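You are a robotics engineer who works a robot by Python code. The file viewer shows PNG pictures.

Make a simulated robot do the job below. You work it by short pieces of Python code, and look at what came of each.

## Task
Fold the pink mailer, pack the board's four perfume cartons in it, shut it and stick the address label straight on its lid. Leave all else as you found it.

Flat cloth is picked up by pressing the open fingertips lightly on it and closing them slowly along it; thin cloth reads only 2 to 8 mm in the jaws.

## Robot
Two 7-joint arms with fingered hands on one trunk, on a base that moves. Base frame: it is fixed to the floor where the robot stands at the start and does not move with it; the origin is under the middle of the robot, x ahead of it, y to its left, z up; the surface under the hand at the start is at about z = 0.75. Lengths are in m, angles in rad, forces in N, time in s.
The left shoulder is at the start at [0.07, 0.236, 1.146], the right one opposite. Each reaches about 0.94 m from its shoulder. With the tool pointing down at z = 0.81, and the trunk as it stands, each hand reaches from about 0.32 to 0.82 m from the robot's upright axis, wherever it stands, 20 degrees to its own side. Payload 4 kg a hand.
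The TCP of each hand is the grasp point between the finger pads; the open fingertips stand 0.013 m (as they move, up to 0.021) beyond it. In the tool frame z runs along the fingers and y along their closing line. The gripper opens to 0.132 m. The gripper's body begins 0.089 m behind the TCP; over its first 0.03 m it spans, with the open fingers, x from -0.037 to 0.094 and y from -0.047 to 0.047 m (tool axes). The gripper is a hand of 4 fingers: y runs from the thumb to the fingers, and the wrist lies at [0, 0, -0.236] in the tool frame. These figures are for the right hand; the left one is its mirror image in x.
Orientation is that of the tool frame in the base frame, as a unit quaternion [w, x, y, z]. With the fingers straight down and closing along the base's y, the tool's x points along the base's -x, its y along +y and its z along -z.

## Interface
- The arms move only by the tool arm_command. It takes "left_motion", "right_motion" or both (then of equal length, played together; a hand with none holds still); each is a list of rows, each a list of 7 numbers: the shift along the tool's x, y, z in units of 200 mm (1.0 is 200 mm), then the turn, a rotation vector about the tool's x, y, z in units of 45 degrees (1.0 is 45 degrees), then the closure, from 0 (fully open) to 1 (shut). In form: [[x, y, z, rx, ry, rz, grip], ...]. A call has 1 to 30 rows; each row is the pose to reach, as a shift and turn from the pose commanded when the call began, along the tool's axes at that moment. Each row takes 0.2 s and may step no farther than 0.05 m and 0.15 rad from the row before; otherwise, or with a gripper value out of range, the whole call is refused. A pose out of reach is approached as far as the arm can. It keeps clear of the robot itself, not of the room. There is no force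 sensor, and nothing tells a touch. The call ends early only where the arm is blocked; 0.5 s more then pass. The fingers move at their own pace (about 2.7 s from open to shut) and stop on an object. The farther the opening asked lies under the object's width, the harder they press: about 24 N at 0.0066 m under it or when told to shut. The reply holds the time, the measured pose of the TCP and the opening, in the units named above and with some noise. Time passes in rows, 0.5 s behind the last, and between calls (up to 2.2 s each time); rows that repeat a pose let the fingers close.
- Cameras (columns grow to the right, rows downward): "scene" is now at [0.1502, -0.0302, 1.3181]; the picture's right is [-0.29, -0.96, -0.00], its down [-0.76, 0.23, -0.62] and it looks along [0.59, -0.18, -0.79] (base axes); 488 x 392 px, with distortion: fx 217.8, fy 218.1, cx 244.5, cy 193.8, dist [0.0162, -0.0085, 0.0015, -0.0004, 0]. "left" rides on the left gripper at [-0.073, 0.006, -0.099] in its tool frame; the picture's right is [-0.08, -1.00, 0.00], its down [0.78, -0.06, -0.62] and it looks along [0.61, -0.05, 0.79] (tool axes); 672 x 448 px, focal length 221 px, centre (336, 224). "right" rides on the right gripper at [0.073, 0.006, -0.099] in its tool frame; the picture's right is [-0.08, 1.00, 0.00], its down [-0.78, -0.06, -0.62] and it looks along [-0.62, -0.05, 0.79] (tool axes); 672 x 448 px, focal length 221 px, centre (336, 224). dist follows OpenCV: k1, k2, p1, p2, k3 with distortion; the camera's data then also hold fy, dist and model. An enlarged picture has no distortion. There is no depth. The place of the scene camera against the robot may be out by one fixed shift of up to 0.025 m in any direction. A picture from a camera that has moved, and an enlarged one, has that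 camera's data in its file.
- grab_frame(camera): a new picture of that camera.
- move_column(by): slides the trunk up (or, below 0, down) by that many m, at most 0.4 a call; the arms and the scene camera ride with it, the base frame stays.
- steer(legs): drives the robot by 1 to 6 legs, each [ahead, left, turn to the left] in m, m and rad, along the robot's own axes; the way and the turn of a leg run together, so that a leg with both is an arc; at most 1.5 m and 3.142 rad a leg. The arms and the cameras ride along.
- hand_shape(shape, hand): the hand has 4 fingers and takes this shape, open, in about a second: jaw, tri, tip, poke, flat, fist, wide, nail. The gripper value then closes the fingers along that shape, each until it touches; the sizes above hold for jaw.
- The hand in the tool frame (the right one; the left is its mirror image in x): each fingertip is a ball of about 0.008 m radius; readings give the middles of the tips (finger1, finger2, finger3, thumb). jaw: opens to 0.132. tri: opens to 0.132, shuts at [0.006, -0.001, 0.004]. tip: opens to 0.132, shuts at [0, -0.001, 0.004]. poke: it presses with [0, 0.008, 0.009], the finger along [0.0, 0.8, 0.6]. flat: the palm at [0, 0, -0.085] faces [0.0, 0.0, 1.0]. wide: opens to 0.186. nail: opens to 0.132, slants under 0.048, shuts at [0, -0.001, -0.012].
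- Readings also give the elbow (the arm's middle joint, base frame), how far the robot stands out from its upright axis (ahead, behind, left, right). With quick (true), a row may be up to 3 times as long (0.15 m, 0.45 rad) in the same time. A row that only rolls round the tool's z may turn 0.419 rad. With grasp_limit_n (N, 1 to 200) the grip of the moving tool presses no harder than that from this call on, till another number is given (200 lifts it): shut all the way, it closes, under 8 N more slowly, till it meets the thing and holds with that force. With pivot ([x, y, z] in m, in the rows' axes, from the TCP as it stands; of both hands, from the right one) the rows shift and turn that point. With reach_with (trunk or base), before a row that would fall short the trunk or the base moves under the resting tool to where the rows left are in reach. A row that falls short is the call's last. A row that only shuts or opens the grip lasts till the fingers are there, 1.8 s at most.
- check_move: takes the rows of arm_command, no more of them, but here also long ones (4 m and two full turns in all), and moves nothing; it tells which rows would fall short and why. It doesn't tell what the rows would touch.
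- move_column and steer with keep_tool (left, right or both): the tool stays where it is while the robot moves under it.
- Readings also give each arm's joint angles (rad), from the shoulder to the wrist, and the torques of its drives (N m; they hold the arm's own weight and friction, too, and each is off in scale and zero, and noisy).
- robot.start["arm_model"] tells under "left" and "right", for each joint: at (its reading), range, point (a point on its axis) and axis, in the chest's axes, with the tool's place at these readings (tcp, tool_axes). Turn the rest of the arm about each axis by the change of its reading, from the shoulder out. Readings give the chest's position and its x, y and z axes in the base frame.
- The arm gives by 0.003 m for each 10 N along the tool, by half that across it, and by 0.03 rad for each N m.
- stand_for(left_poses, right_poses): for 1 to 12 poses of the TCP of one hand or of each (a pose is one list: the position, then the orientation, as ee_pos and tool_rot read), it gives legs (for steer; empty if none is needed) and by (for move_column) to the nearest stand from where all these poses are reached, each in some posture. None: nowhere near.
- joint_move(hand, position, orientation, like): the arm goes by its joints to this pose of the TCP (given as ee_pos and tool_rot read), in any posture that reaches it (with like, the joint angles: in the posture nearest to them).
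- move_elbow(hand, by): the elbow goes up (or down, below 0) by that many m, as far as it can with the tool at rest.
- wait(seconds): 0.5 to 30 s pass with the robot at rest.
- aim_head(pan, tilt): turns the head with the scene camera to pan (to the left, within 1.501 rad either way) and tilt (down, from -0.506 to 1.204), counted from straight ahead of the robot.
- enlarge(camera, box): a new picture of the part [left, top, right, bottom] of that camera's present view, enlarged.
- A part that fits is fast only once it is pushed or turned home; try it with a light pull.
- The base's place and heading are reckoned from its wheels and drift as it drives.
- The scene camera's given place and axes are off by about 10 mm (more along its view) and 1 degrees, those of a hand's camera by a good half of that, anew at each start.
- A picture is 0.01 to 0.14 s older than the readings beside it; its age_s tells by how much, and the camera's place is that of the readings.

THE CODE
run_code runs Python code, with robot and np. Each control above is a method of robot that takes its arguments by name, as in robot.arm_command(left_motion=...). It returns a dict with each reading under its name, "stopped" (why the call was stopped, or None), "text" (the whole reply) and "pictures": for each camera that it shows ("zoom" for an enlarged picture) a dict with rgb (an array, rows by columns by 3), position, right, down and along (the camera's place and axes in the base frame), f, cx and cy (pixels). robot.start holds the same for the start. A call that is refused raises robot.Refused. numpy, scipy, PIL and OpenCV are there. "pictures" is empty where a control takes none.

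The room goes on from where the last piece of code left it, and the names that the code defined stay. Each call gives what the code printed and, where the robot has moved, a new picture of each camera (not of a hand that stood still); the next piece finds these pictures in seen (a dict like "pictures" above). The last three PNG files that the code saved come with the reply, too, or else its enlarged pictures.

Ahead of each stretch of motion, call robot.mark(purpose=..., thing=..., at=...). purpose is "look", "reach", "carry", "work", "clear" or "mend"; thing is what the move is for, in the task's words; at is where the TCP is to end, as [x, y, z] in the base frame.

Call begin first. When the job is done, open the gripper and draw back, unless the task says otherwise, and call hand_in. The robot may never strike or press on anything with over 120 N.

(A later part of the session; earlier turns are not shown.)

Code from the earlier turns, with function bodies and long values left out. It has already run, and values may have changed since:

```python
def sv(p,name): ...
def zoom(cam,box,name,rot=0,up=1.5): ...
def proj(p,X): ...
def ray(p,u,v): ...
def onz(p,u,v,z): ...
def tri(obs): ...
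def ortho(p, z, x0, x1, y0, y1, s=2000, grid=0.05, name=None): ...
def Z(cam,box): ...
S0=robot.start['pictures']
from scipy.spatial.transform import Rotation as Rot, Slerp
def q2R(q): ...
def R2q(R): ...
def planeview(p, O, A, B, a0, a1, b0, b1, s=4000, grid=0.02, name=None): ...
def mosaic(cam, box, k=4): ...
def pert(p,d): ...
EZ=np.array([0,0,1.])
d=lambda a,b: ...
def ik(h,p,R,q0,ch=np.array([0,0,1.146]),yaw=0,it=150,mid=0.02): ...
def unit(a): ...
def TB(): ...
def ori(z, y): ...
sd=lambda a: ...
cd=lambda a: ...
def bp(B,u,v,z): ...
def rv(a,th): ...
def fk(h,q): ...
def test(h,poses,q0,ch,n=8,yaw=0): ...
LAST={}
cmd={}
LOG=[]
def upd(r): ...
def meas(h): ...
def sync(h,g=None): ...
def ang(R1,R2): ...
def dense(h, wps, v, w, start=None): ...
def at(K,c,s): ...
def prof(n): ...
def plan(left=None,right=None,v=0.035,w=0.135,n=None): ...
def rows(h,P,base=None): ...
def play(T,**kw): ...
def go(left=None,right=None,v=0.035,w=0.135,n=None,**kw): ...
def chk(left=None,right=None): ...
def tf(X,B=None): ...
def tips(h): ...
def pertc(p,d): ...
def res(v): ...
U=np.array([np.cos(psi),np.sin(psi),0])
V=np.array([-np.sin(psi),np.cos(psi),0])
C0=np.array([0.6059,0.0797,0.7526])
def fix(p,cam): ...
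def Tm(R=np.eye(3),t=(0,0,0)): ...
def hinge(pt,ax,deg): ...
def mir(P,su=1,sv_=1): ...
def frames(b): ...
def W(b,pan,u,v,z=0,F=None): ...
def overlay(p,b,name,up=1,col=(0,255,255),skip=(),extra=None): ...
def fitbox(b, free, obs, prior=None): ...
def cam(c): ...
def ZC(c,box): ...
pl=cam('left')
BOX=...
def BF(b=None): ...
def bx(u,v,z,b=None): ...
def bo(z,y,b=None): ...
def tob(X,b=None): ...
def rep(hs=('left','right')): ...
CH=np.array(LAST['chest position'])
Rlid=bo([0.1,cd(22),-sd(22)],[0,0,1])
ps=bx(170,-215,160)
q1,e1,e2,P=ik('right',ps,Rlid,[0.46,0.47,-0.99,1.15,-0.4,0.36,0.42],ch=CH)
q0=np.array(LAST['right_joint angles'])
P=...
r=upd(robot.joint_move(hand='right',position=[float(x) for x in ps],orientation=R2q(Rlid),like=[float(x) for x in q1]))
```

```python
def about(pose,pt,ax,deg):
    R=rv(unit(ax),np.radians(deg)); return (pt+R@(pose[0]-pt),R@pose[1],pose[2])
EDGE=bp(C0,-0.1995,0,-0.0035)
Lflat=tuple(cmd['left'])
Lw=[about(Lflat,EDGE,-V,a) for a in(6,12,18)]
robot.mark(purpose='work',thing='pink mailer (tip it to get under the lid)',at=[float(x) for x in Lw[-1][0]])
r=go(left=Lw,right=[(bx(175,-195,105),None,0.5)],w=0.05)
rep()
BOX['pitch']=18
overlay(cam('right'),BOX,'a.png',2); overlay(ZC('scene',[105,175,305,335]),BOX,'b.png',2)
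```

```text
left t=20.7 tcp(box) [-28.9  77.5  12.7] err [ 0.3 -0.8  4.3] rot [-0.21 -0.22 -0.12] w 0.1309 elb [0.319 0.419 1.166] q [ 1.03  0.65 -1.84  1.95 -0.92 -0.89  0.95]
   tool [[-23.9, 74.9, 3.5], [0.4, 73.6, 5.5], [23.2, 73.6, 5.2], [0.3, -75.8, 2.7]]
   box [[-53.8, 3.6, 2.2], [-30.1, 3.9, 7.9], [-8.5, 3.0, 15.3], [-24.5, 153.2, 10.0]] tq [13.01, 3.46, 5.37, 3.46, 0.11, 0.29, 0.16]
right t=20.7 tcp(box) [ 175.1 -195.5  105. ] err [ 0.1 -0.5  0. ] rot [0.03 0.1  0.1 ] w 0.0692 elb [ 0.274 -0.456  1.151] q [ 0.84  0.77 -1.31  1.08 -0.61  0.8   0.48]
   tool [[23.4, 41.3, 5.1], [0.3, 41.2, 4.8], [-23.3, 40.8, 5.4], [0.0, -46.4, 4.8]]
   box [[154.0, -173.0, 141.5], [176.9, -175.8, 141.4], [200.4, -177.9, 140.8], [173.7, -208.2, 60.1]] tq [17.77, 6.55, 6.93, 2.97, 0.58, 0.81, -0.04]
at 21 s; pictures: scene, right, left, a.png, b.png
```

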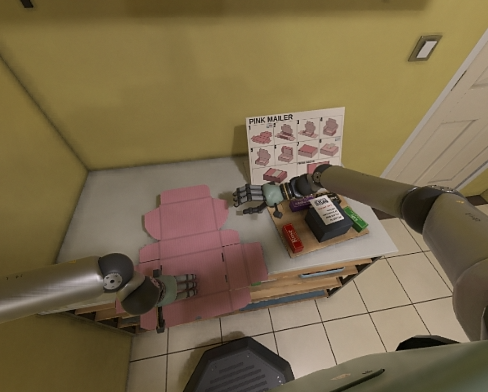

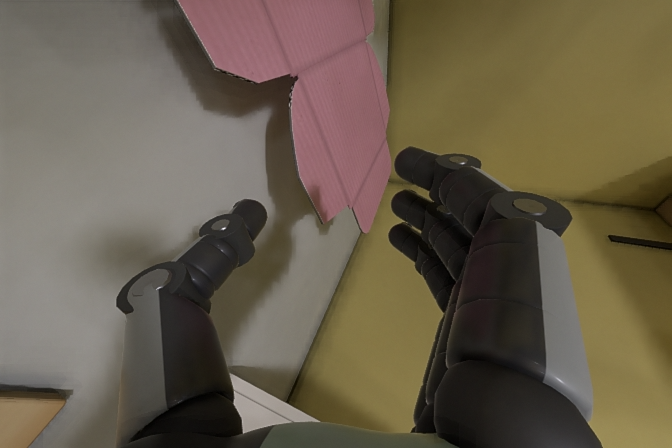

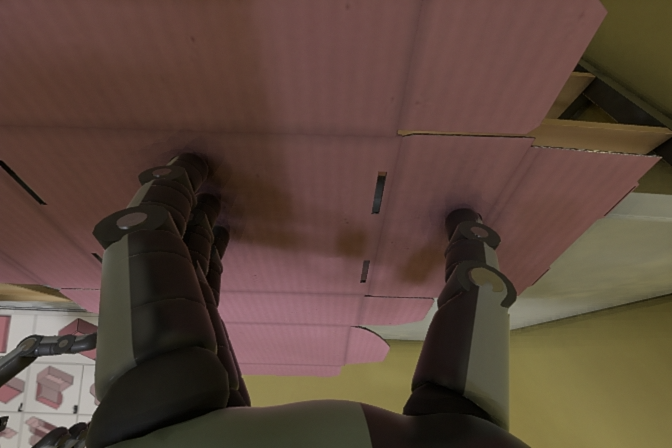

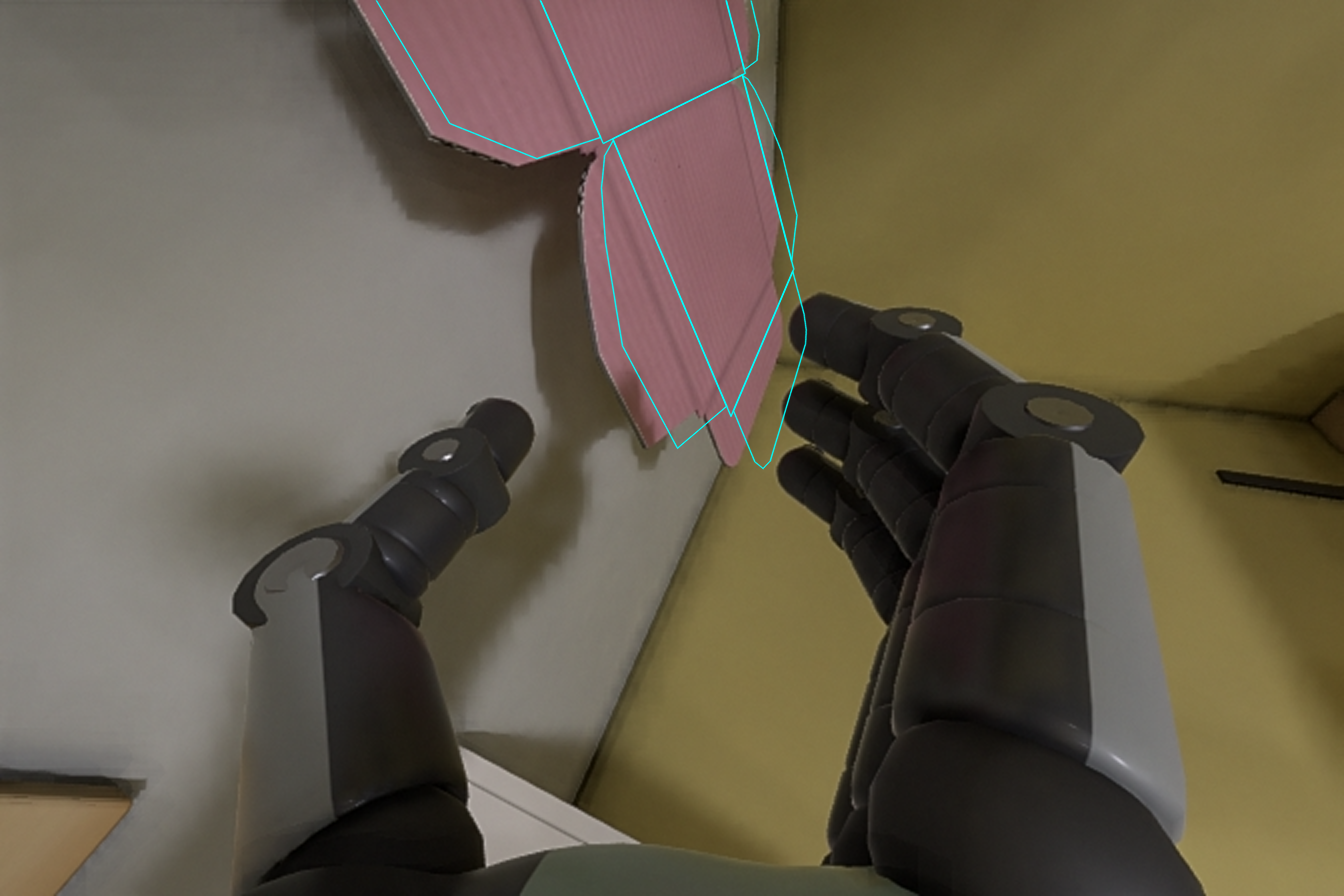

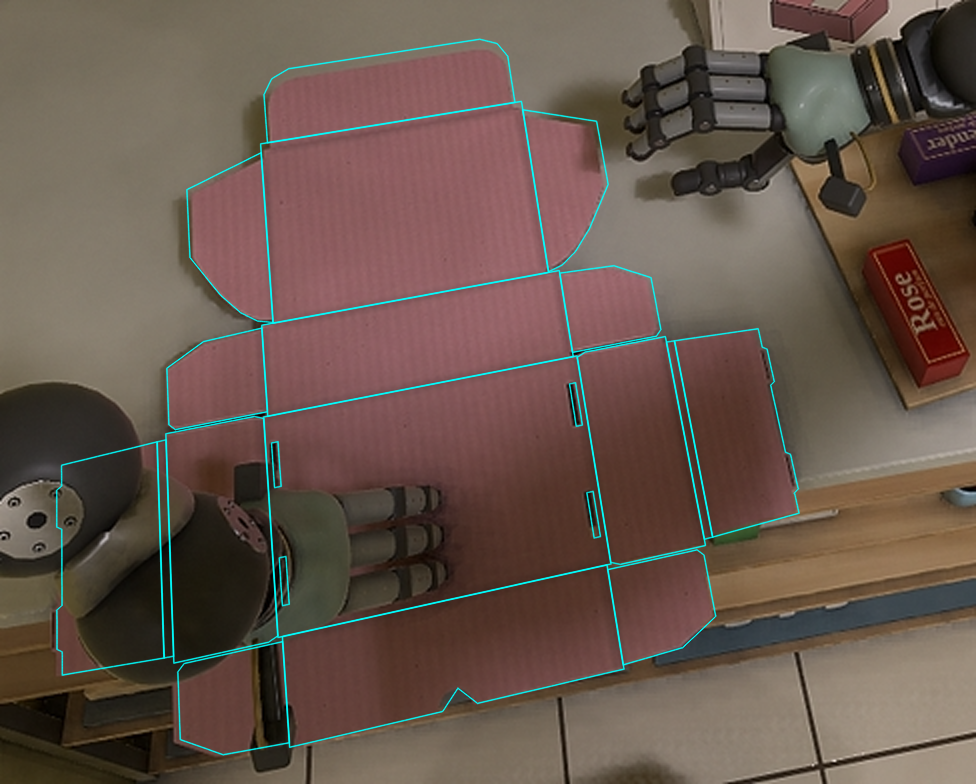

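```python
pr=cam('right'); pl=cam('left')
BOX=fitbox(BOX,['u','v','yaw','pitch','B','lid'],[(pl,'base',-51,99.7,379,171),(pl,'base',-22,104,379,214),(pl,'base',22,99.7,363,260),(pl,'base',51,104,366,283),(pl,'iL',-63.3,239.2,661,156),(pl,'base',-22,-99.7,46,204),
 (pr,'eBR',114,-170,216,68),(pr,'eBR',127.6,-145,259,82),(pr,'dR',240,-151.5,324,222),(pr,'dR',189,-151.5,300,176),(pr,'lid',266,-97.5,349,207),(pl,'lid',131.5,97.5,354,326),(pl,'dL',240,151.5,385,361)])
def jt(p,h,uv,x):
    P,R=meas(h) if isinstance(h,str) else h; o,d=ray(p,*uv); o=R.T@(o-P); d=R.T@d; return np.round((o+d*(x-o[0])/d[0])*1000,1)
print('half thumb PIP,DIP',jt(pr,'right',(151,279),0.012),jt(pr,'right',(221,225),0.010),'f1',jt(pr,'right',(529,206),0.0335),jt(pr,'right',(459,160),0.032))
p0=fix(S0['right'],'right'); h0=(np.array(robot.start['right_ee_pos']),q2R(robot.start['right_tool_rot']))
print('open thumb PIP,DIP',jt(p0,h0,(164,279),0.012),jt(p0,h0,(177,227),0.010),'f1',jt(p0,h0,(540,208),0.0335),jt(p0,h0,(509,160),0.032))
for uv in[(180,-97),(180,-148),(200,-151),(200,-97)]: print(uv,np.round(tob(W(BOX,'lid',*uv)),1))
```

```text
{'u': -171.0, 'v': -54.5, 'yaw': 2.4, 'pitch': 15.4, 'B': -0.8, 'lid': -0.6} res [0.8 0.5 1.2 0.4 0.5 0.7 1.  1.7 2.2 2.1 2.5 3.1 1. ]
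half thumb PIP,DIP [ 12.  -63.1 -46.5] [ 10.  -52.2 -14. ] f1 [ 33.5  56.1 -46.5] [ 32.   53.6 -10.4]
open thumb PIP,DIP [ 12.  -56.7 -47.2] [ 10.  -72.8 -14.1] f1 [ 33.5  57.5 -49.1] [ 32.   69.7 -16.6]
(180, -97) [172.7 -96.7  54.3]
(180, -148) [ 172.7 -147.7   54.9]
(200, -151) [ 192.1 -150.7   59.8]
(200, -97) [192.2 -96.7  59.2]
at 21 s; pictures: none, as the robot has not moved
```

```python
def pose_pt(X,R,pt): return np.asarray(X)-R@np.asarray(pt)
TH=np.array([0,-0.0464,0.0048])
Rl0=bo([0.05,cd(20),-sd(20)],[0,0,1])
w1=pose_pt(bx(178,-172,36),Rl0,TH); w2=pose_pt(bx(180,-100,33),Rl0,TH)
for w_ in(w1,w2): print('wrist',np.round(tf(w_-0.236*Rl0[:,2])*1000),np.round(tf(w_-0.18*Rl0[:,2])*1000))
robot.mark(purpose='reach',thing='pink mailer (under the lid)',at=[float(x) for x in w2])
r=go(right=[(w1,Rl0,0.5),(w2,Rl0,0.5)],v=0.02)
rep(['right'])
overlay(cam('right'),BOX,'a.png',2)
```

```text
wrist [  12. -429.  162.] [  12. -377.  143.]
wrist [  11. -357.  159.] [  11. -305.  140.]
right t=22.6 tcp(box) [179.5 -88.   78.1] err [-1.1  0.6 -0.1] rot [-0.1   0.07 -0.33] w 0.0662 elb [ 0.311 -0.381  1.122] q [ 0.85  0.52 -1.34  0.92 -0.58  0.77  0.46]
   tool [[23.4, 41.3, 5.1], [0.3, 41.2, 4.8], [-23.3, 40.8, 5.4], [0.7, -43.4, 4.4]]
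   box [[157.3, -67.7, 115.2], [180.3, -69.4, 115.1], [203.9, -70.3, 114.5], [178.1, -98.7, 35.8]] tq [18.74, 3.58, 6.28, 3.3, 0.72, 0.73, -0.01]
at 23 s; pictures: scene, right, a.png
```

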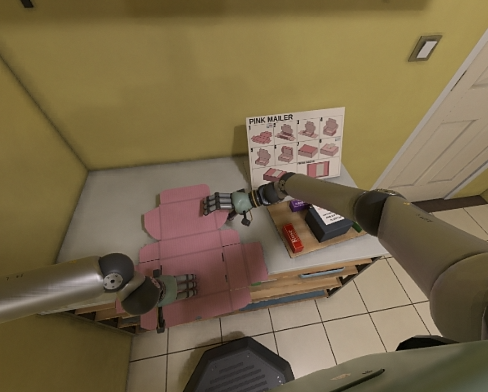

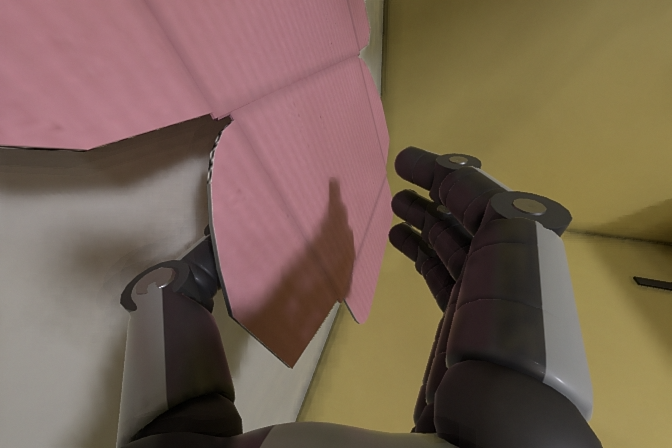

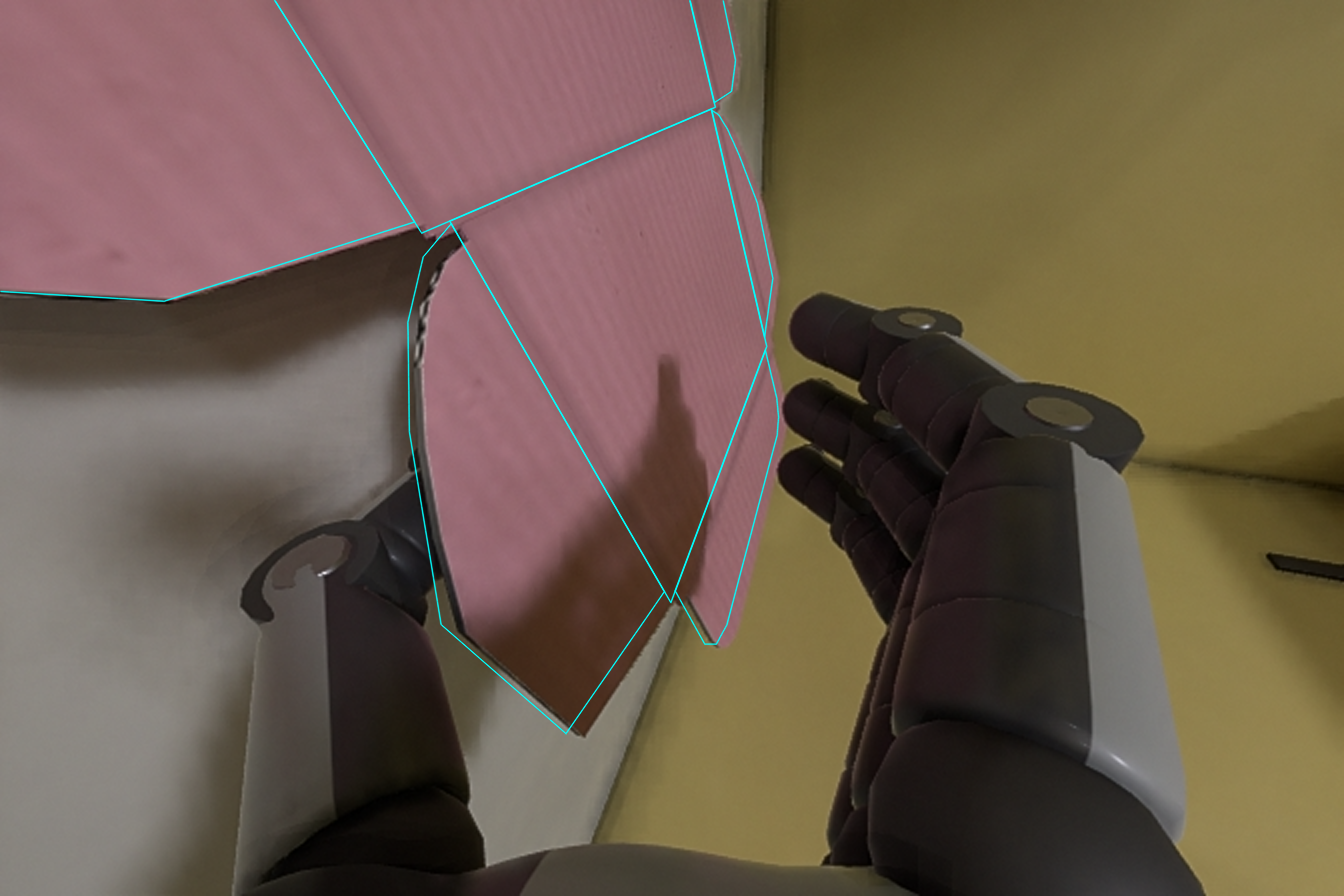

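```python
BOX.update(pitch=0,z=-0.5)
Ld=bo([0,0,-1],[0,-1,0])
Lnew=(bx(2,78,7),Ld,0.)
a=about((Lflat[0]+0.013*EZ+0.004*U,Lflat[1],0.),EDGE,-V,16)
b=about((Lnew[0]+0.014*EZ,Ld,0.),EDGE,-V,13)
robot.mark(purpose='work',thing='pink mailer (hold its floor down)',at=[float(x) for x in Lnew[0]])
r=go(left=[a,b,Lnew],v=0.012,w=0.05)
rep()
BOX.update(B=25,lid=0)
overlay(cam('right'),BOX,'a.png',2); overlay(cam('left'),BOX,'b.png',2)
```

```text
left t=24.9 tcp(box) [ 2.  78.5 12.9] err [0.  0.5 5.9] rot [-0.53 -0.62 -0.23] w 0.1308 elb [0.35  0.379 1.176] q [ 1.09  0.52 -1.7   1.65 -1.2  -0.45  1.  ]
   tool [[-22.4, 74.5, 4.6], [0.4, 73.6, 5.5], [22.5, 73.6, 6.1], [-0.2, -75.9, 3.0]]
   box [[-20.6, 4.0, 8.8], [2.2, 4.8, 8.1], [24.3, 4.7, 7.7], [2.2, 154.3, 9.2]] tq [16.28, 1.61, 7.23, 1.81, 0.63, -0.07, 0.16]
right t=24.9 tcp(box) [179.6 -88.4  77.3] err [-1.   0.2 -0.9] rot [ 0.06  0.08 -0.33] w 0.0674 elb [ 0.312 -0.38   1.12 ] q [ 0.85  0.52 -1.34  0.92 -0.58  0.78  0.46]
   tool [[23.4, 41.3, 5.1], [0.3, 41.2, 4.8], [-23.3, 40.8, 5.4], [0.2, -44.6, 3.3]]
   box [[157.4, -68.2, 114.4], [180.5, -69.9, 114.4], [204.0, -70.8, 113.8], [178.6, -100.4, 34.2]] tq [21.58, 2.73, 7.45, 3.7, 1.16, 1.4, -0.01]
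at 25 s; pictures: scene, left, a.png, b.png
```

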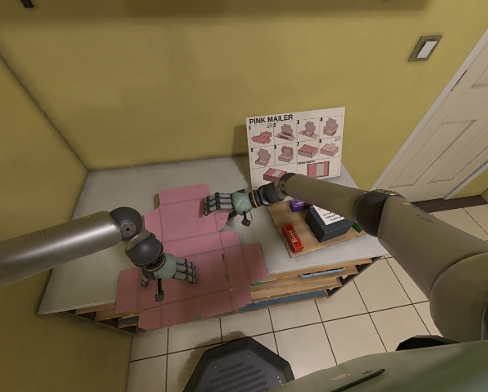

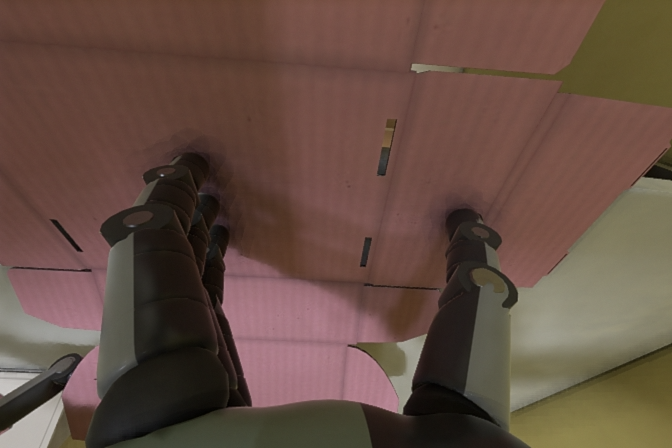

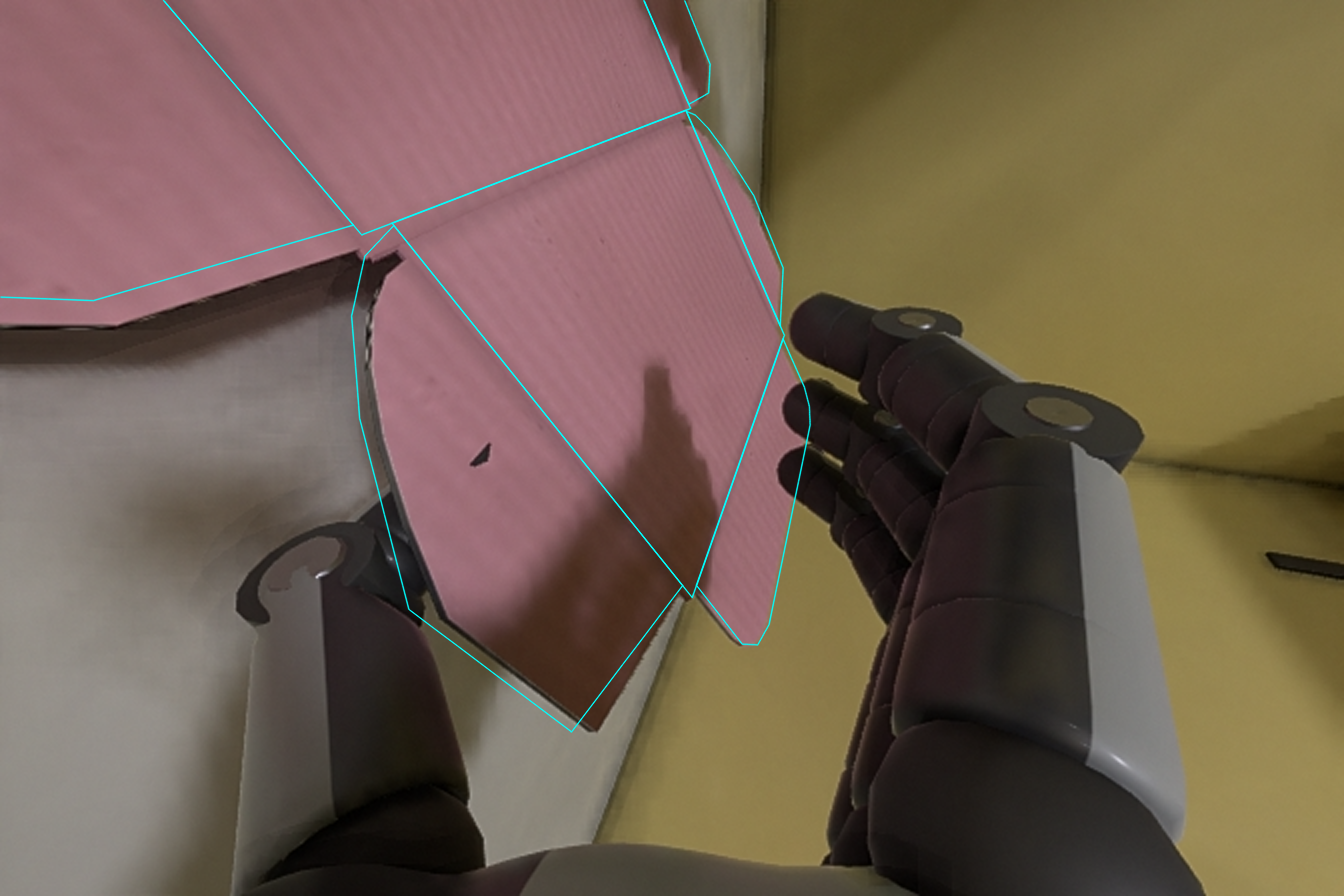

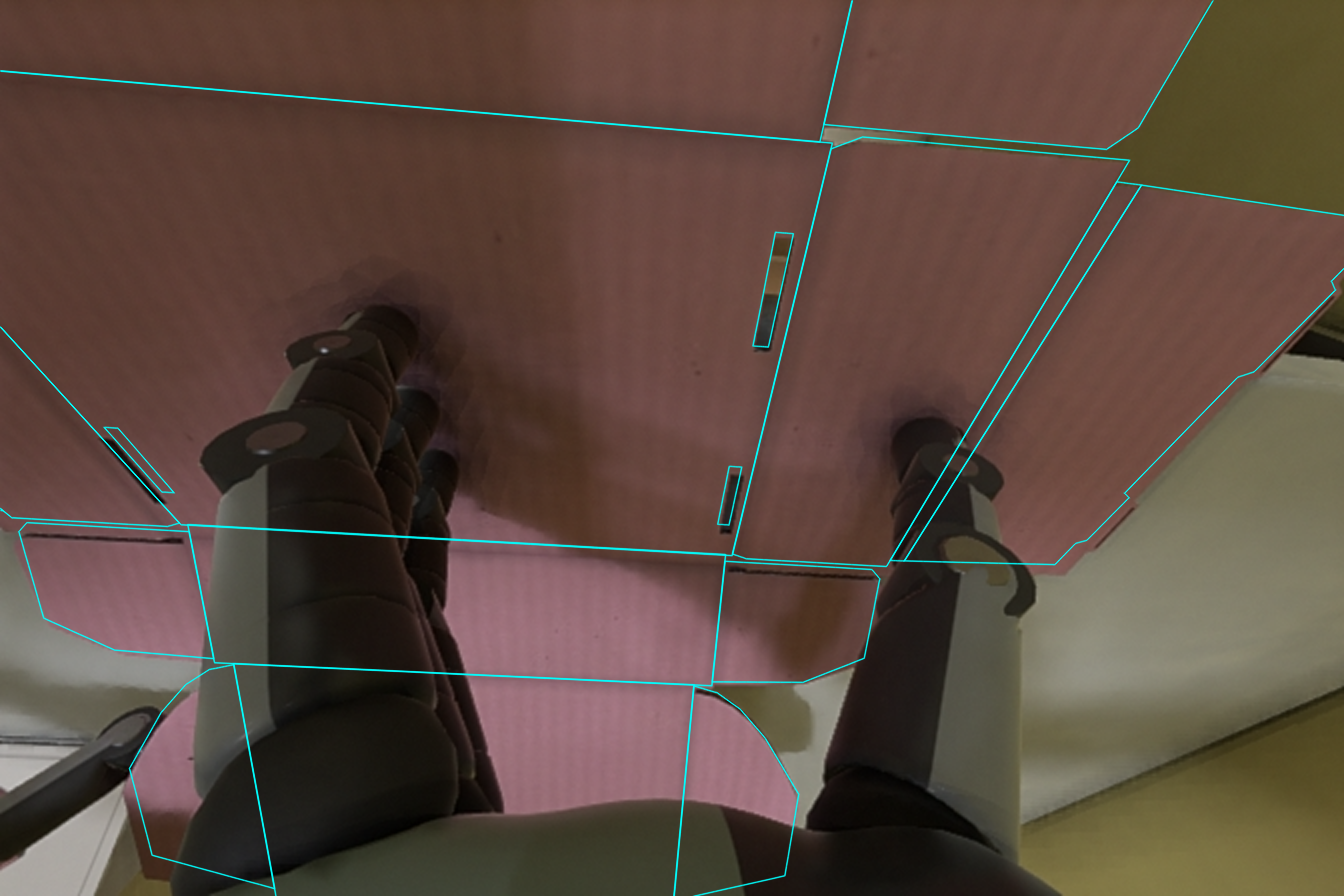

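```python
pr=cam('right'); pl=cam('left')
BOX=fitbox(BOX,['u','v','yaw','pitch','B','lid','dR'],[(pl,'base',-51,99.7,387,119),(pl,'base',-22,104,385,176),(pl,'base',22,99.7,364,237),(pl,'base',51,104,366,266),(pl,'oL',-70.5,172.2,560,81),(pl,'base',22,-104,50,219),(pl,'base',51,-99.7,83,251),(pl,'eBL',72,105.3,364,285),
 (pr,'eBR',127.6,-145,59,163),(pr,'B',131.5,-105.3,184,130),(pr,'dR',240,-151.5,296,365),(pr,'dR',189,-151.5,222,309),(pr,'lid',266,-97.5,345,298),(pl,'lid',131.5,97.5,347,345),(pr,'lid',131.5,97.5,342,60)])
def force(h,t0,t1,q=None):
    q=q or LAST[h+'_joint angles']; p,R,P,A=fk(h,q); J=np.cross(A,p-P); w=np.array([.5,.5,.7,.7,3,3,3])
    F=np.linalg.lstsq(J*w[:,None],-(np.array(t1)-np.array(t0))*w,rcond=None)[0]; return np.round(TB().T@F,1)
print(force('right',LOG[-2]['right_joint torques'],LOG[-1]['right_joint torques']))
```

```text
{'u': -169.5, 'v': -54.1, 'yaw': 2.5, 'pitch': 2.6, 'B': 16.4, 'lid': 5.8, 'dR': 8.6} res [0.9 1.4 1.  1.4 1.9 1.3 0.8 1.4 2.  2.8 2.2 3.8 2.  3.2 1.1]
[-0.4 -0.2 -3.5]
at 25 s; pictures: none, as the robot has not moved
```

```python
TH=np.array([0,-0.044,0.004])
def lidpose(B,lid=6,s=8,t=0.3,uu=183,vv=-100,off=13):
    b=dict(BOX,pitch=0,B=B,lid=lid); X=W(b,'lid',uu,vv,-off); a=B+lid
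    n=np.array([-sd(a),0,cd(a)]); rr=np.array([cd(a),0,sd(a)])
    R=bo(np.array([0,cd(s),0])-n*sd(s)-rr*t,n)
    return (pose_pt(X,R,TH),R,0.5)
Rw=[lidpose(30,s=16,t=0.05),lidpose(42,s=12,t=0.15),lidpose(54,s=9,t=0.25),lidpose(65,s=8,t=0.32)]
print(np.round(tob(cmd['right'][0])),[np.round(tob(x[0])) for x in Rw],np.degrees(ang(cmd['right'][1],Rw[0][1])))
chk(right=Rw+[lidpose(90,t=.42),lidpose(110,t=.5)])
Lp=(bx(2,78,4),bo([-sd(1.5),0,-1],[0,-1,0]),0.)
robot.mark(purpose='work',thing='pink mailer (fold the back wall up)',at=[float(x) for x in Rw[-1][0]])
T=plan(right=Rw,v=0.014,w=0.09); n=len(T['right']); T['left']=plan(left=[Lp],n=2)['left']; T['left']+= [T['left'][-1]]*(n-len(T['left']))
r=play(T); rep()
BOX.update(B=65,pitch=0)
print(force('right',LOG[-3]['right_joint torques'],LOG[-1]['right_joint torques']))
overlay(cam('right'),BOX,'a.png',2); overlay(cam('left'),BOX,'b.png',2)
```

```text
[179. -89.  78.] [array([146., -92.,  85.]), array([126., -95.,  99.]), array([104., -97., 109.]), array([ 82., -98., 114.])] 36.7163192483396
every row is in reach
right fingertips at the last pose, as now bent (base frame): [[0.396, -0.052, 0.802], [0.388, -0.042, 0.82], [0.379, -0.031, 0.839], [0.46, -0.057, 0.862]]
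left t=28.6 tcp(box) [ 2.  78.9 10.4] err [-0.   0.9  6.4] rot [-0.38 -0.27 -0.09] w 0.1314 elb [0.351 0.374 1.174] q [ 1.09  0.5  -1.7   1.61 -1.22 -0.41  0.98]
   tool [[-22.4, 74.5, 4.6], [0.4, 73.6, 5.5], [22.9, 73.9, 5.5], [-0.2, -75.9, 3.0]]
   box [[-20.6, 4.4, 6.8], [2.2, 5.3, 5.4], [24.7, 4.9, 4.9], [1.9, 154.8, 6.9]] tq [15.91, 1.86, 6.08, 0.71, 0.91, -0.5, 0.28]
right t=28.6 tcp(box) [ 81.2 -99.3 114.4] err [-0.5 -1.1  0.5] rot [ 0.16  0.08 -0.12] w 0.0654 elb [ 0.266 -0.471  1.164] q [ 0.89  0.83 -1.62  1.48 -0.19  0.61 -0.52]
   tool [[23.4, 41.3, 5.1], [0.3, 41.2, 4.8], [-23.3, 40.8, 5.4], [-0.3, -41.6, 3.9]]
   box [[34.9, -96.3, 103.5], [42.1, -89.6, 124.3], [49.9, -81.9, 145.3], [120.9, -100.8, 101.5]] tq [15.14, 4.73, 7.18, 4.1, 1.17, 1.16, -0.05]
[ 0.6  0.9 -2.3]
at 29 s; pictures: scene, right, a.png, b.png
```

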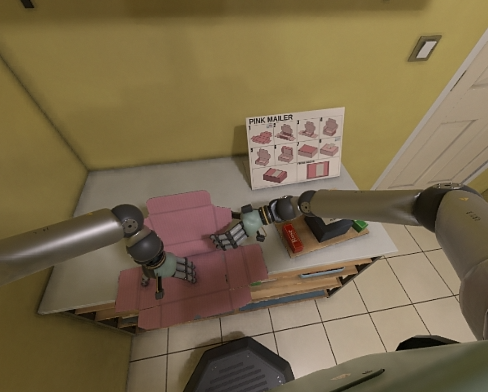

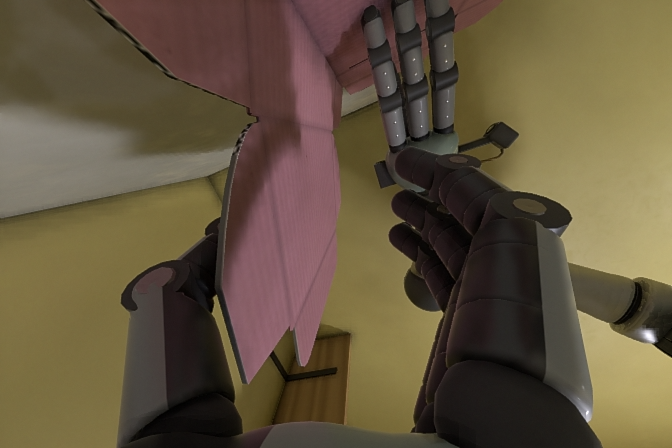

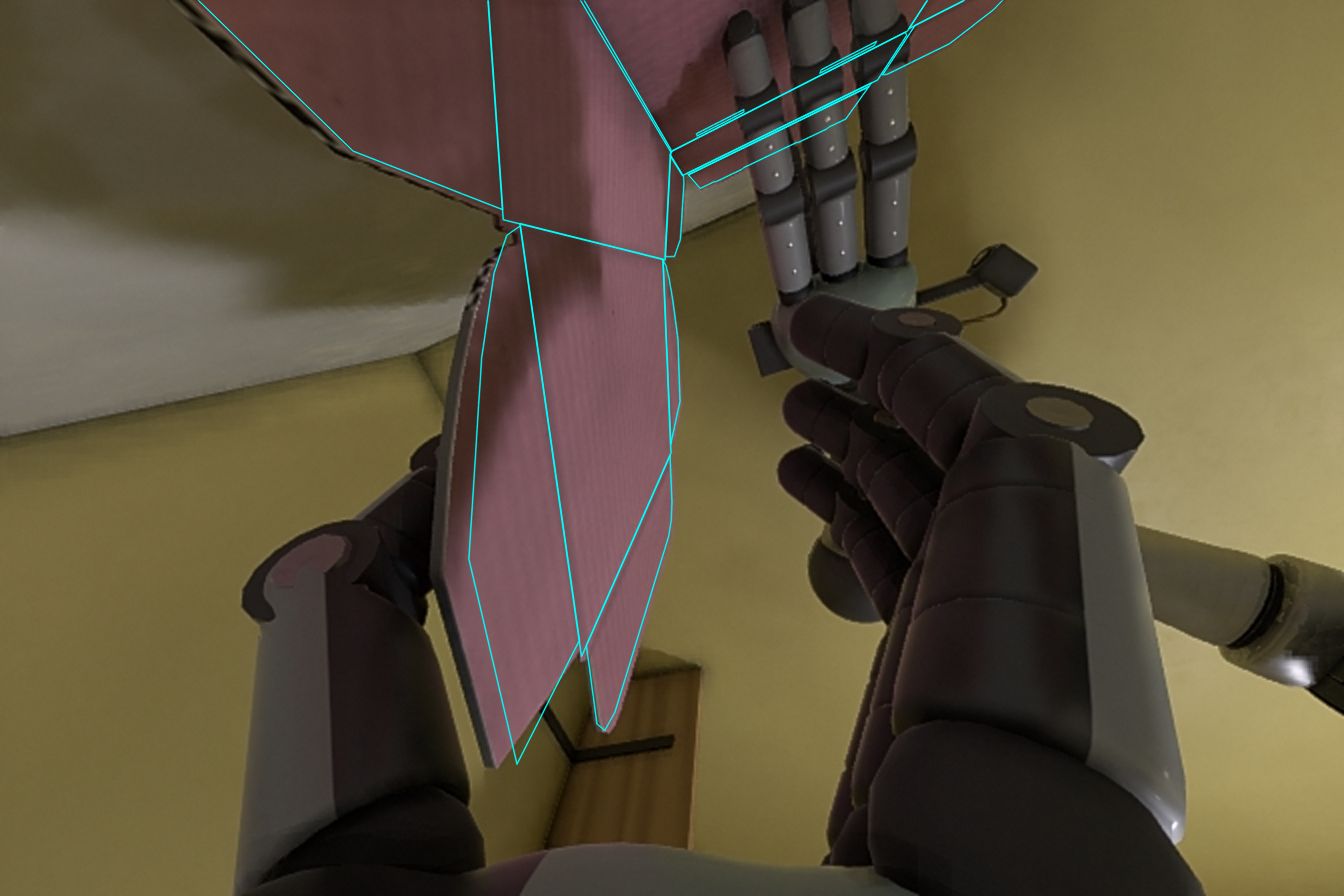

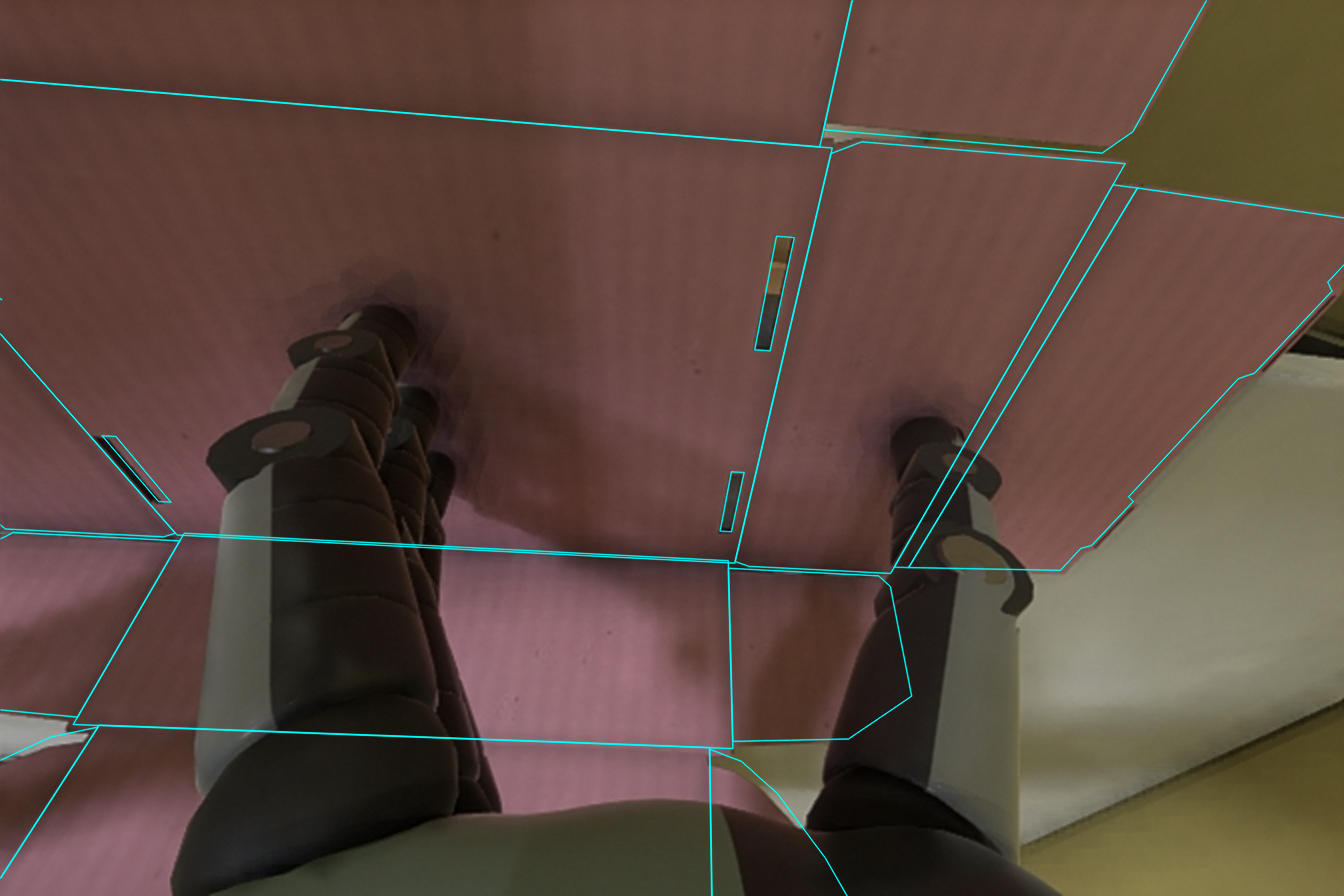

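```python
BOX.update(dR=2,v=-55.0)
Lup=tuple(cmd['left'])
f1=Lup[0]+Lup[1]@np.array([-0.023,0.074,0.005]); th=Lup[0]+Lup[1]@np.array([0,-0.076,0.004])
axL=unit(f1-th)
sh=0.022*TB()@BF()@np.array([1,0,0])
Lw=[]
for t in(0.33,0.67,1):
    p_,R_,g_=about(Lup,f1,axL,26*t); Lw.append((p_+sh*t+0.0005*t*EZ,R_,g_))
print([np.round(tob(Lw[-1][0]+Lw[-1][1]@np.array(x)),1) for x in LAST['left_fingertips']],np.round(tob(Lw[-1][0]-0.236*Lw[-1][1][:,2])))
Bsave=dict(BOX); BOX['u']+=9; w1=lidpose(75,t=0.37); BOX['u']+=9; w2=lidpose(85,t=0.42)
robot.mark(purpose='work',thing='pink mailer (fold the back wall up)',at=[float(x) for x in w2[0]])
r=go(left=Lw,right=[w1,w2],v=0.012,w=0.07); rep()
BOX.update(B=85)
overlay(cam('right'),BOX,'a.png',2); overlay(cam('left'),BOX,'b.png',2)
```

```text
[array([1.3, 4.4, 0.7]), array([22.5,  5.6,  9.2]), array([43. ,  5.5, 18.4]), array([ 23.3, 154.9,   1.3])] [-76.  95. 224.]
left t=30.7 tcp(box) [ 1.4 80.5 16.6] err [-1.7  0.3  7.4] rot [ 0.42  0.4  -0.22] w 0.1321 elb [0.314 0.432 1.169] q [ 1.02  0.69 -1.82  1.89 -0.69 -0.88  0.76]
   tool [[-23.4, 76.1, 4.9], [0.4, 73.6, 5.5], [22.8, 74.2, 5.2], [-0.5, -77.1, 2.5]]
   box [[-19.5, 4.1, 7.1], [2.5, 6.7, 16.1], [22.9, 6.3, 25.4], [3.5, 157.3, 9.6]] tq [14.56, 5.17, 6.86, -0.38, 0.76, -0.35, 0.36]
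right t=30.7 tcp(box) [ 41.6 -98.9 111.9] err [ 0.  -0.4  0.7] rot [ 0.04 -0.03 -0.05] w 0.0655 elb [ 0.247 -0.493  1.173] q [ 0.87  0.92 -1.68  1.67 -0.08  0.39 -0.84]
   tool [[23.4, 41.3, 5.1], [0.3, 41.2, 4.8], [-23.3, 40.8, 5.4], [-0.3, -41.6, 3.9]]
   box [[1.8, -98.5, 85.6], [1.5, -89.7, 107.0], [1.6, -80.0, 128.5], [83.4, -100.2, 113.5]] tq [12.82, 3.74, 6.3, 4.93, 0.89, 0.86, 0.01]
at 31 s; pictures: scene, right, left, a.png, b.png
```

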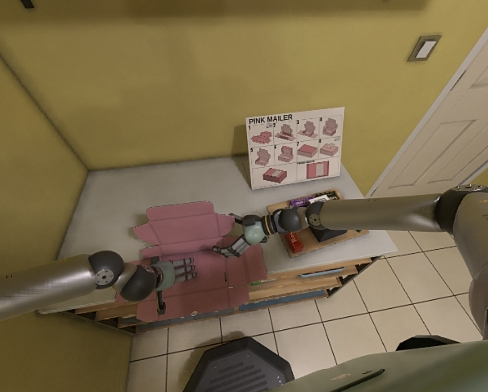

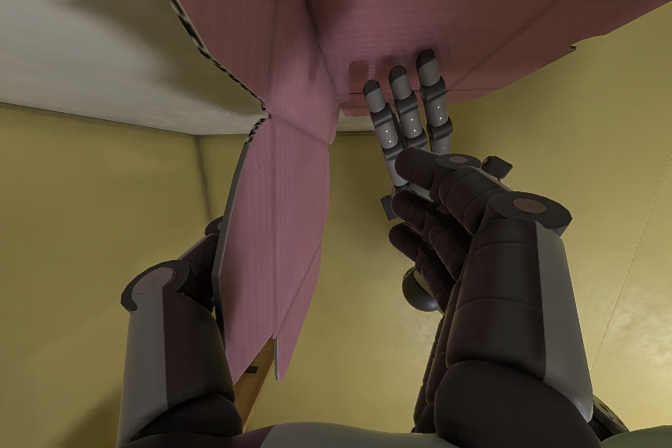

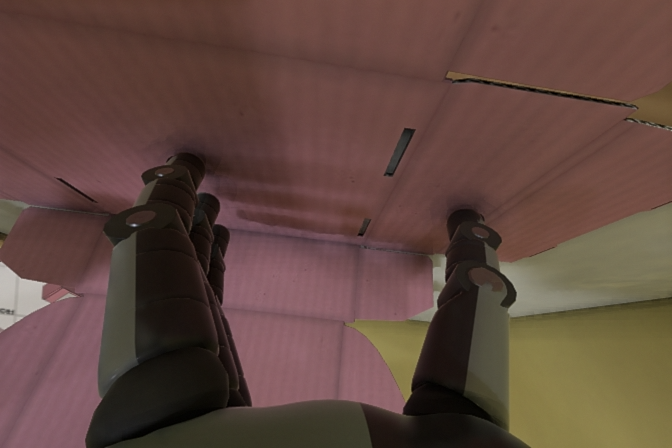

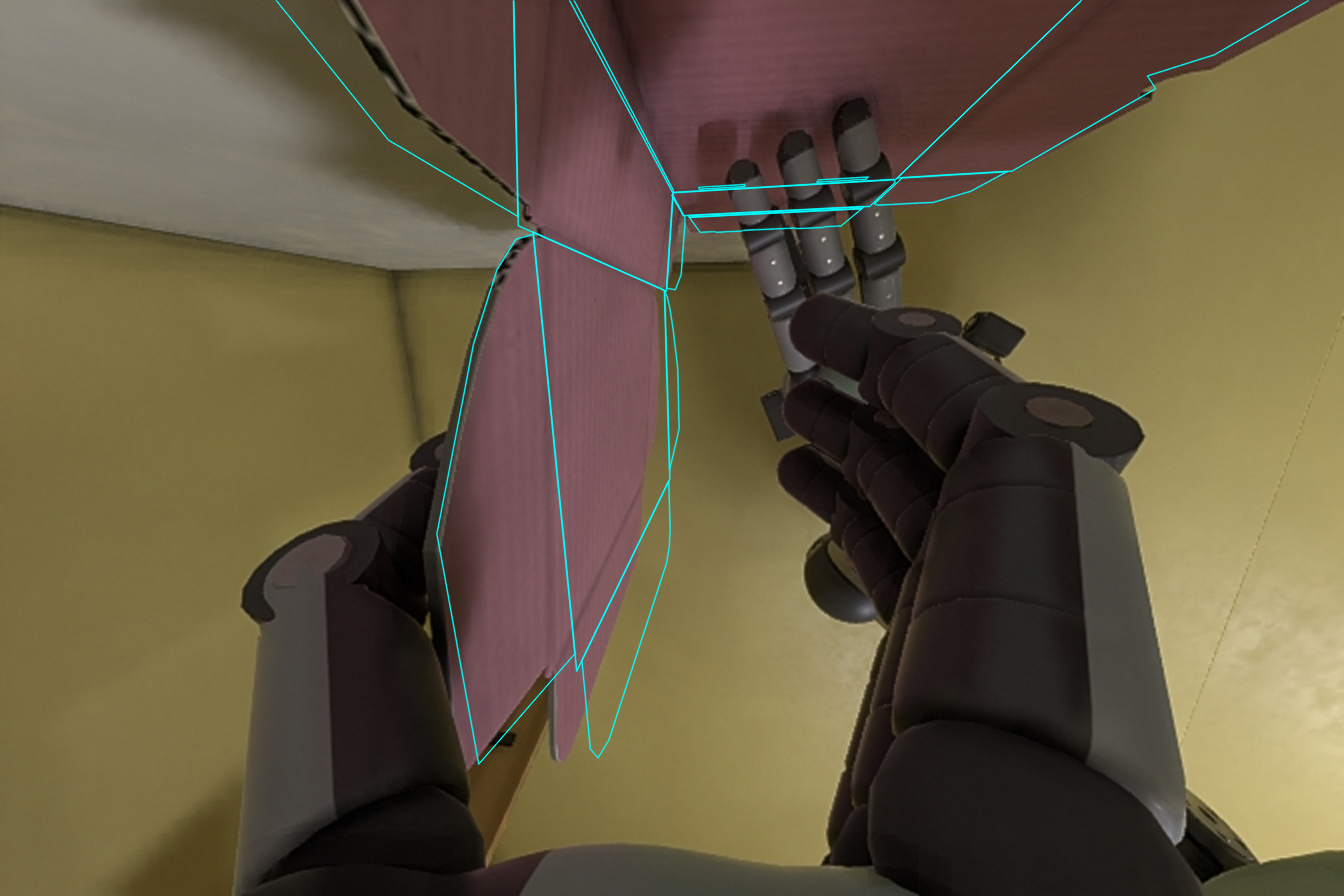

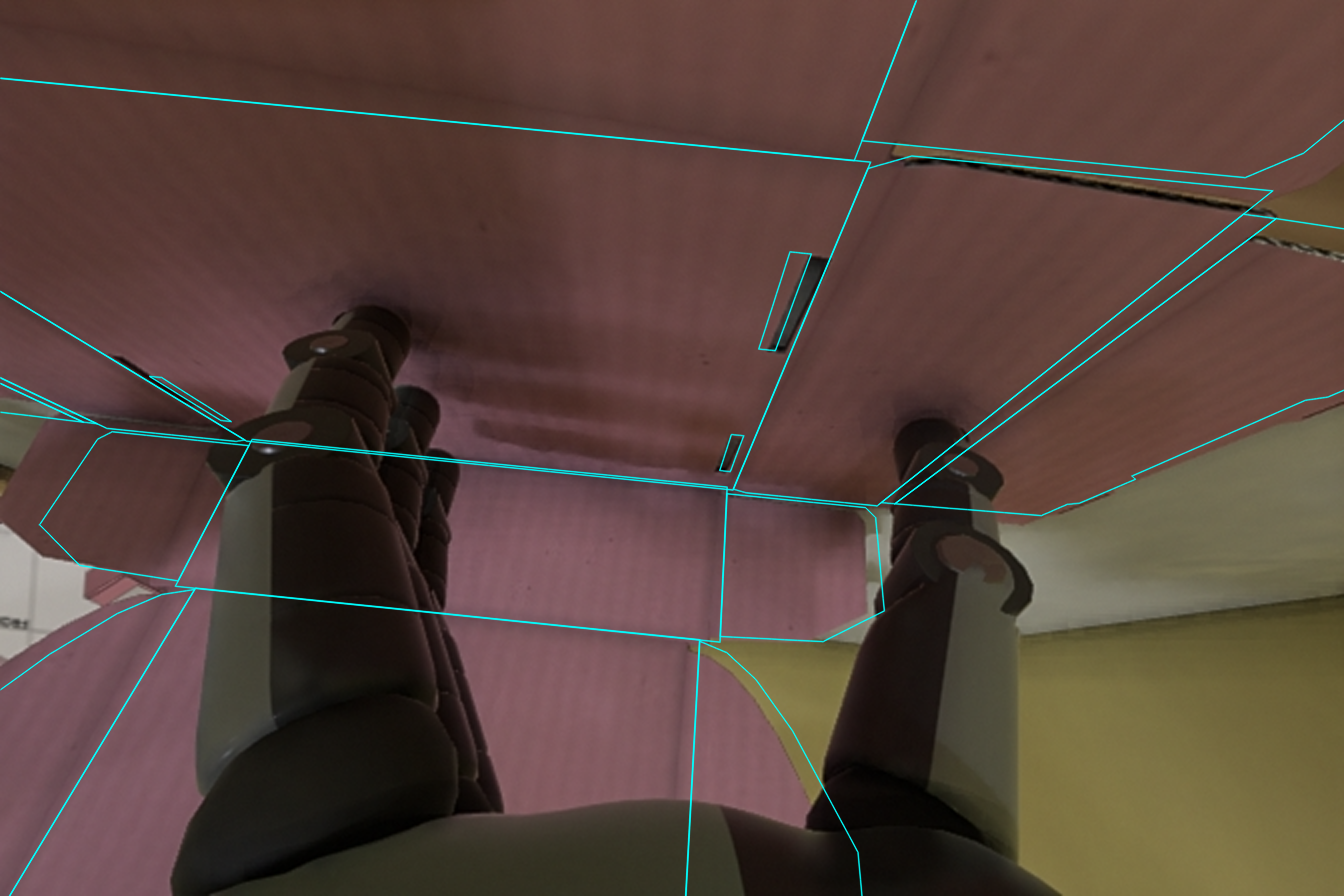

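```python
pr=cam('right'); pl=cam('left')
BOX=fitbox(BOX,['u','v','yaw','pitch','z','B','lid','dR'],[(pl,'base',-51,99.7,404,128),(pl,'base',-22,104,392,176),(pl,'base',22,99.7,363,219),(pl,'base',51,104,363,235),(pl,'oL',-70.5,172.2,637,107),(pl,'base',22,-104,56,178),(pl,'base',51,-99.7,98,202),(pl,'eFL',-72,105.3,447,72),
 (pr,'eBR',127.6,-145,203,49),(pr,'B',131.5,-105.3,266,113),(pr,'lid',266,-97.5,274,338),(pl,'lid',131.5,97.5,344,322),(pr,'lid',131.5,97.5,329,145),(pr,'F',-132,-11,571,46),(pl,'eBR',114,-170,0,261)])
overlay(pr,BOX,'a.png',2); overlay(pl,BOX,'b.png',2); overlay(ZC('scene',[105,185,285,335]),BOX,'c.png',2)
```

```text
{'u': -157.6, 'v': -54.5, 'yaw': -0.6, 'pitch': -0.4, 'z': 0.8, 'B': 78.0, 'lid': 8.3, 'dR': 2.0} res [ 0.6  1.1  2.3  1.   2.9  1.1  1.8  1.8 12.2  5.   0.8  3.1  3.1 35.4
  3.9]
at 31 s; pictures: a.png, b.png, c.png
```

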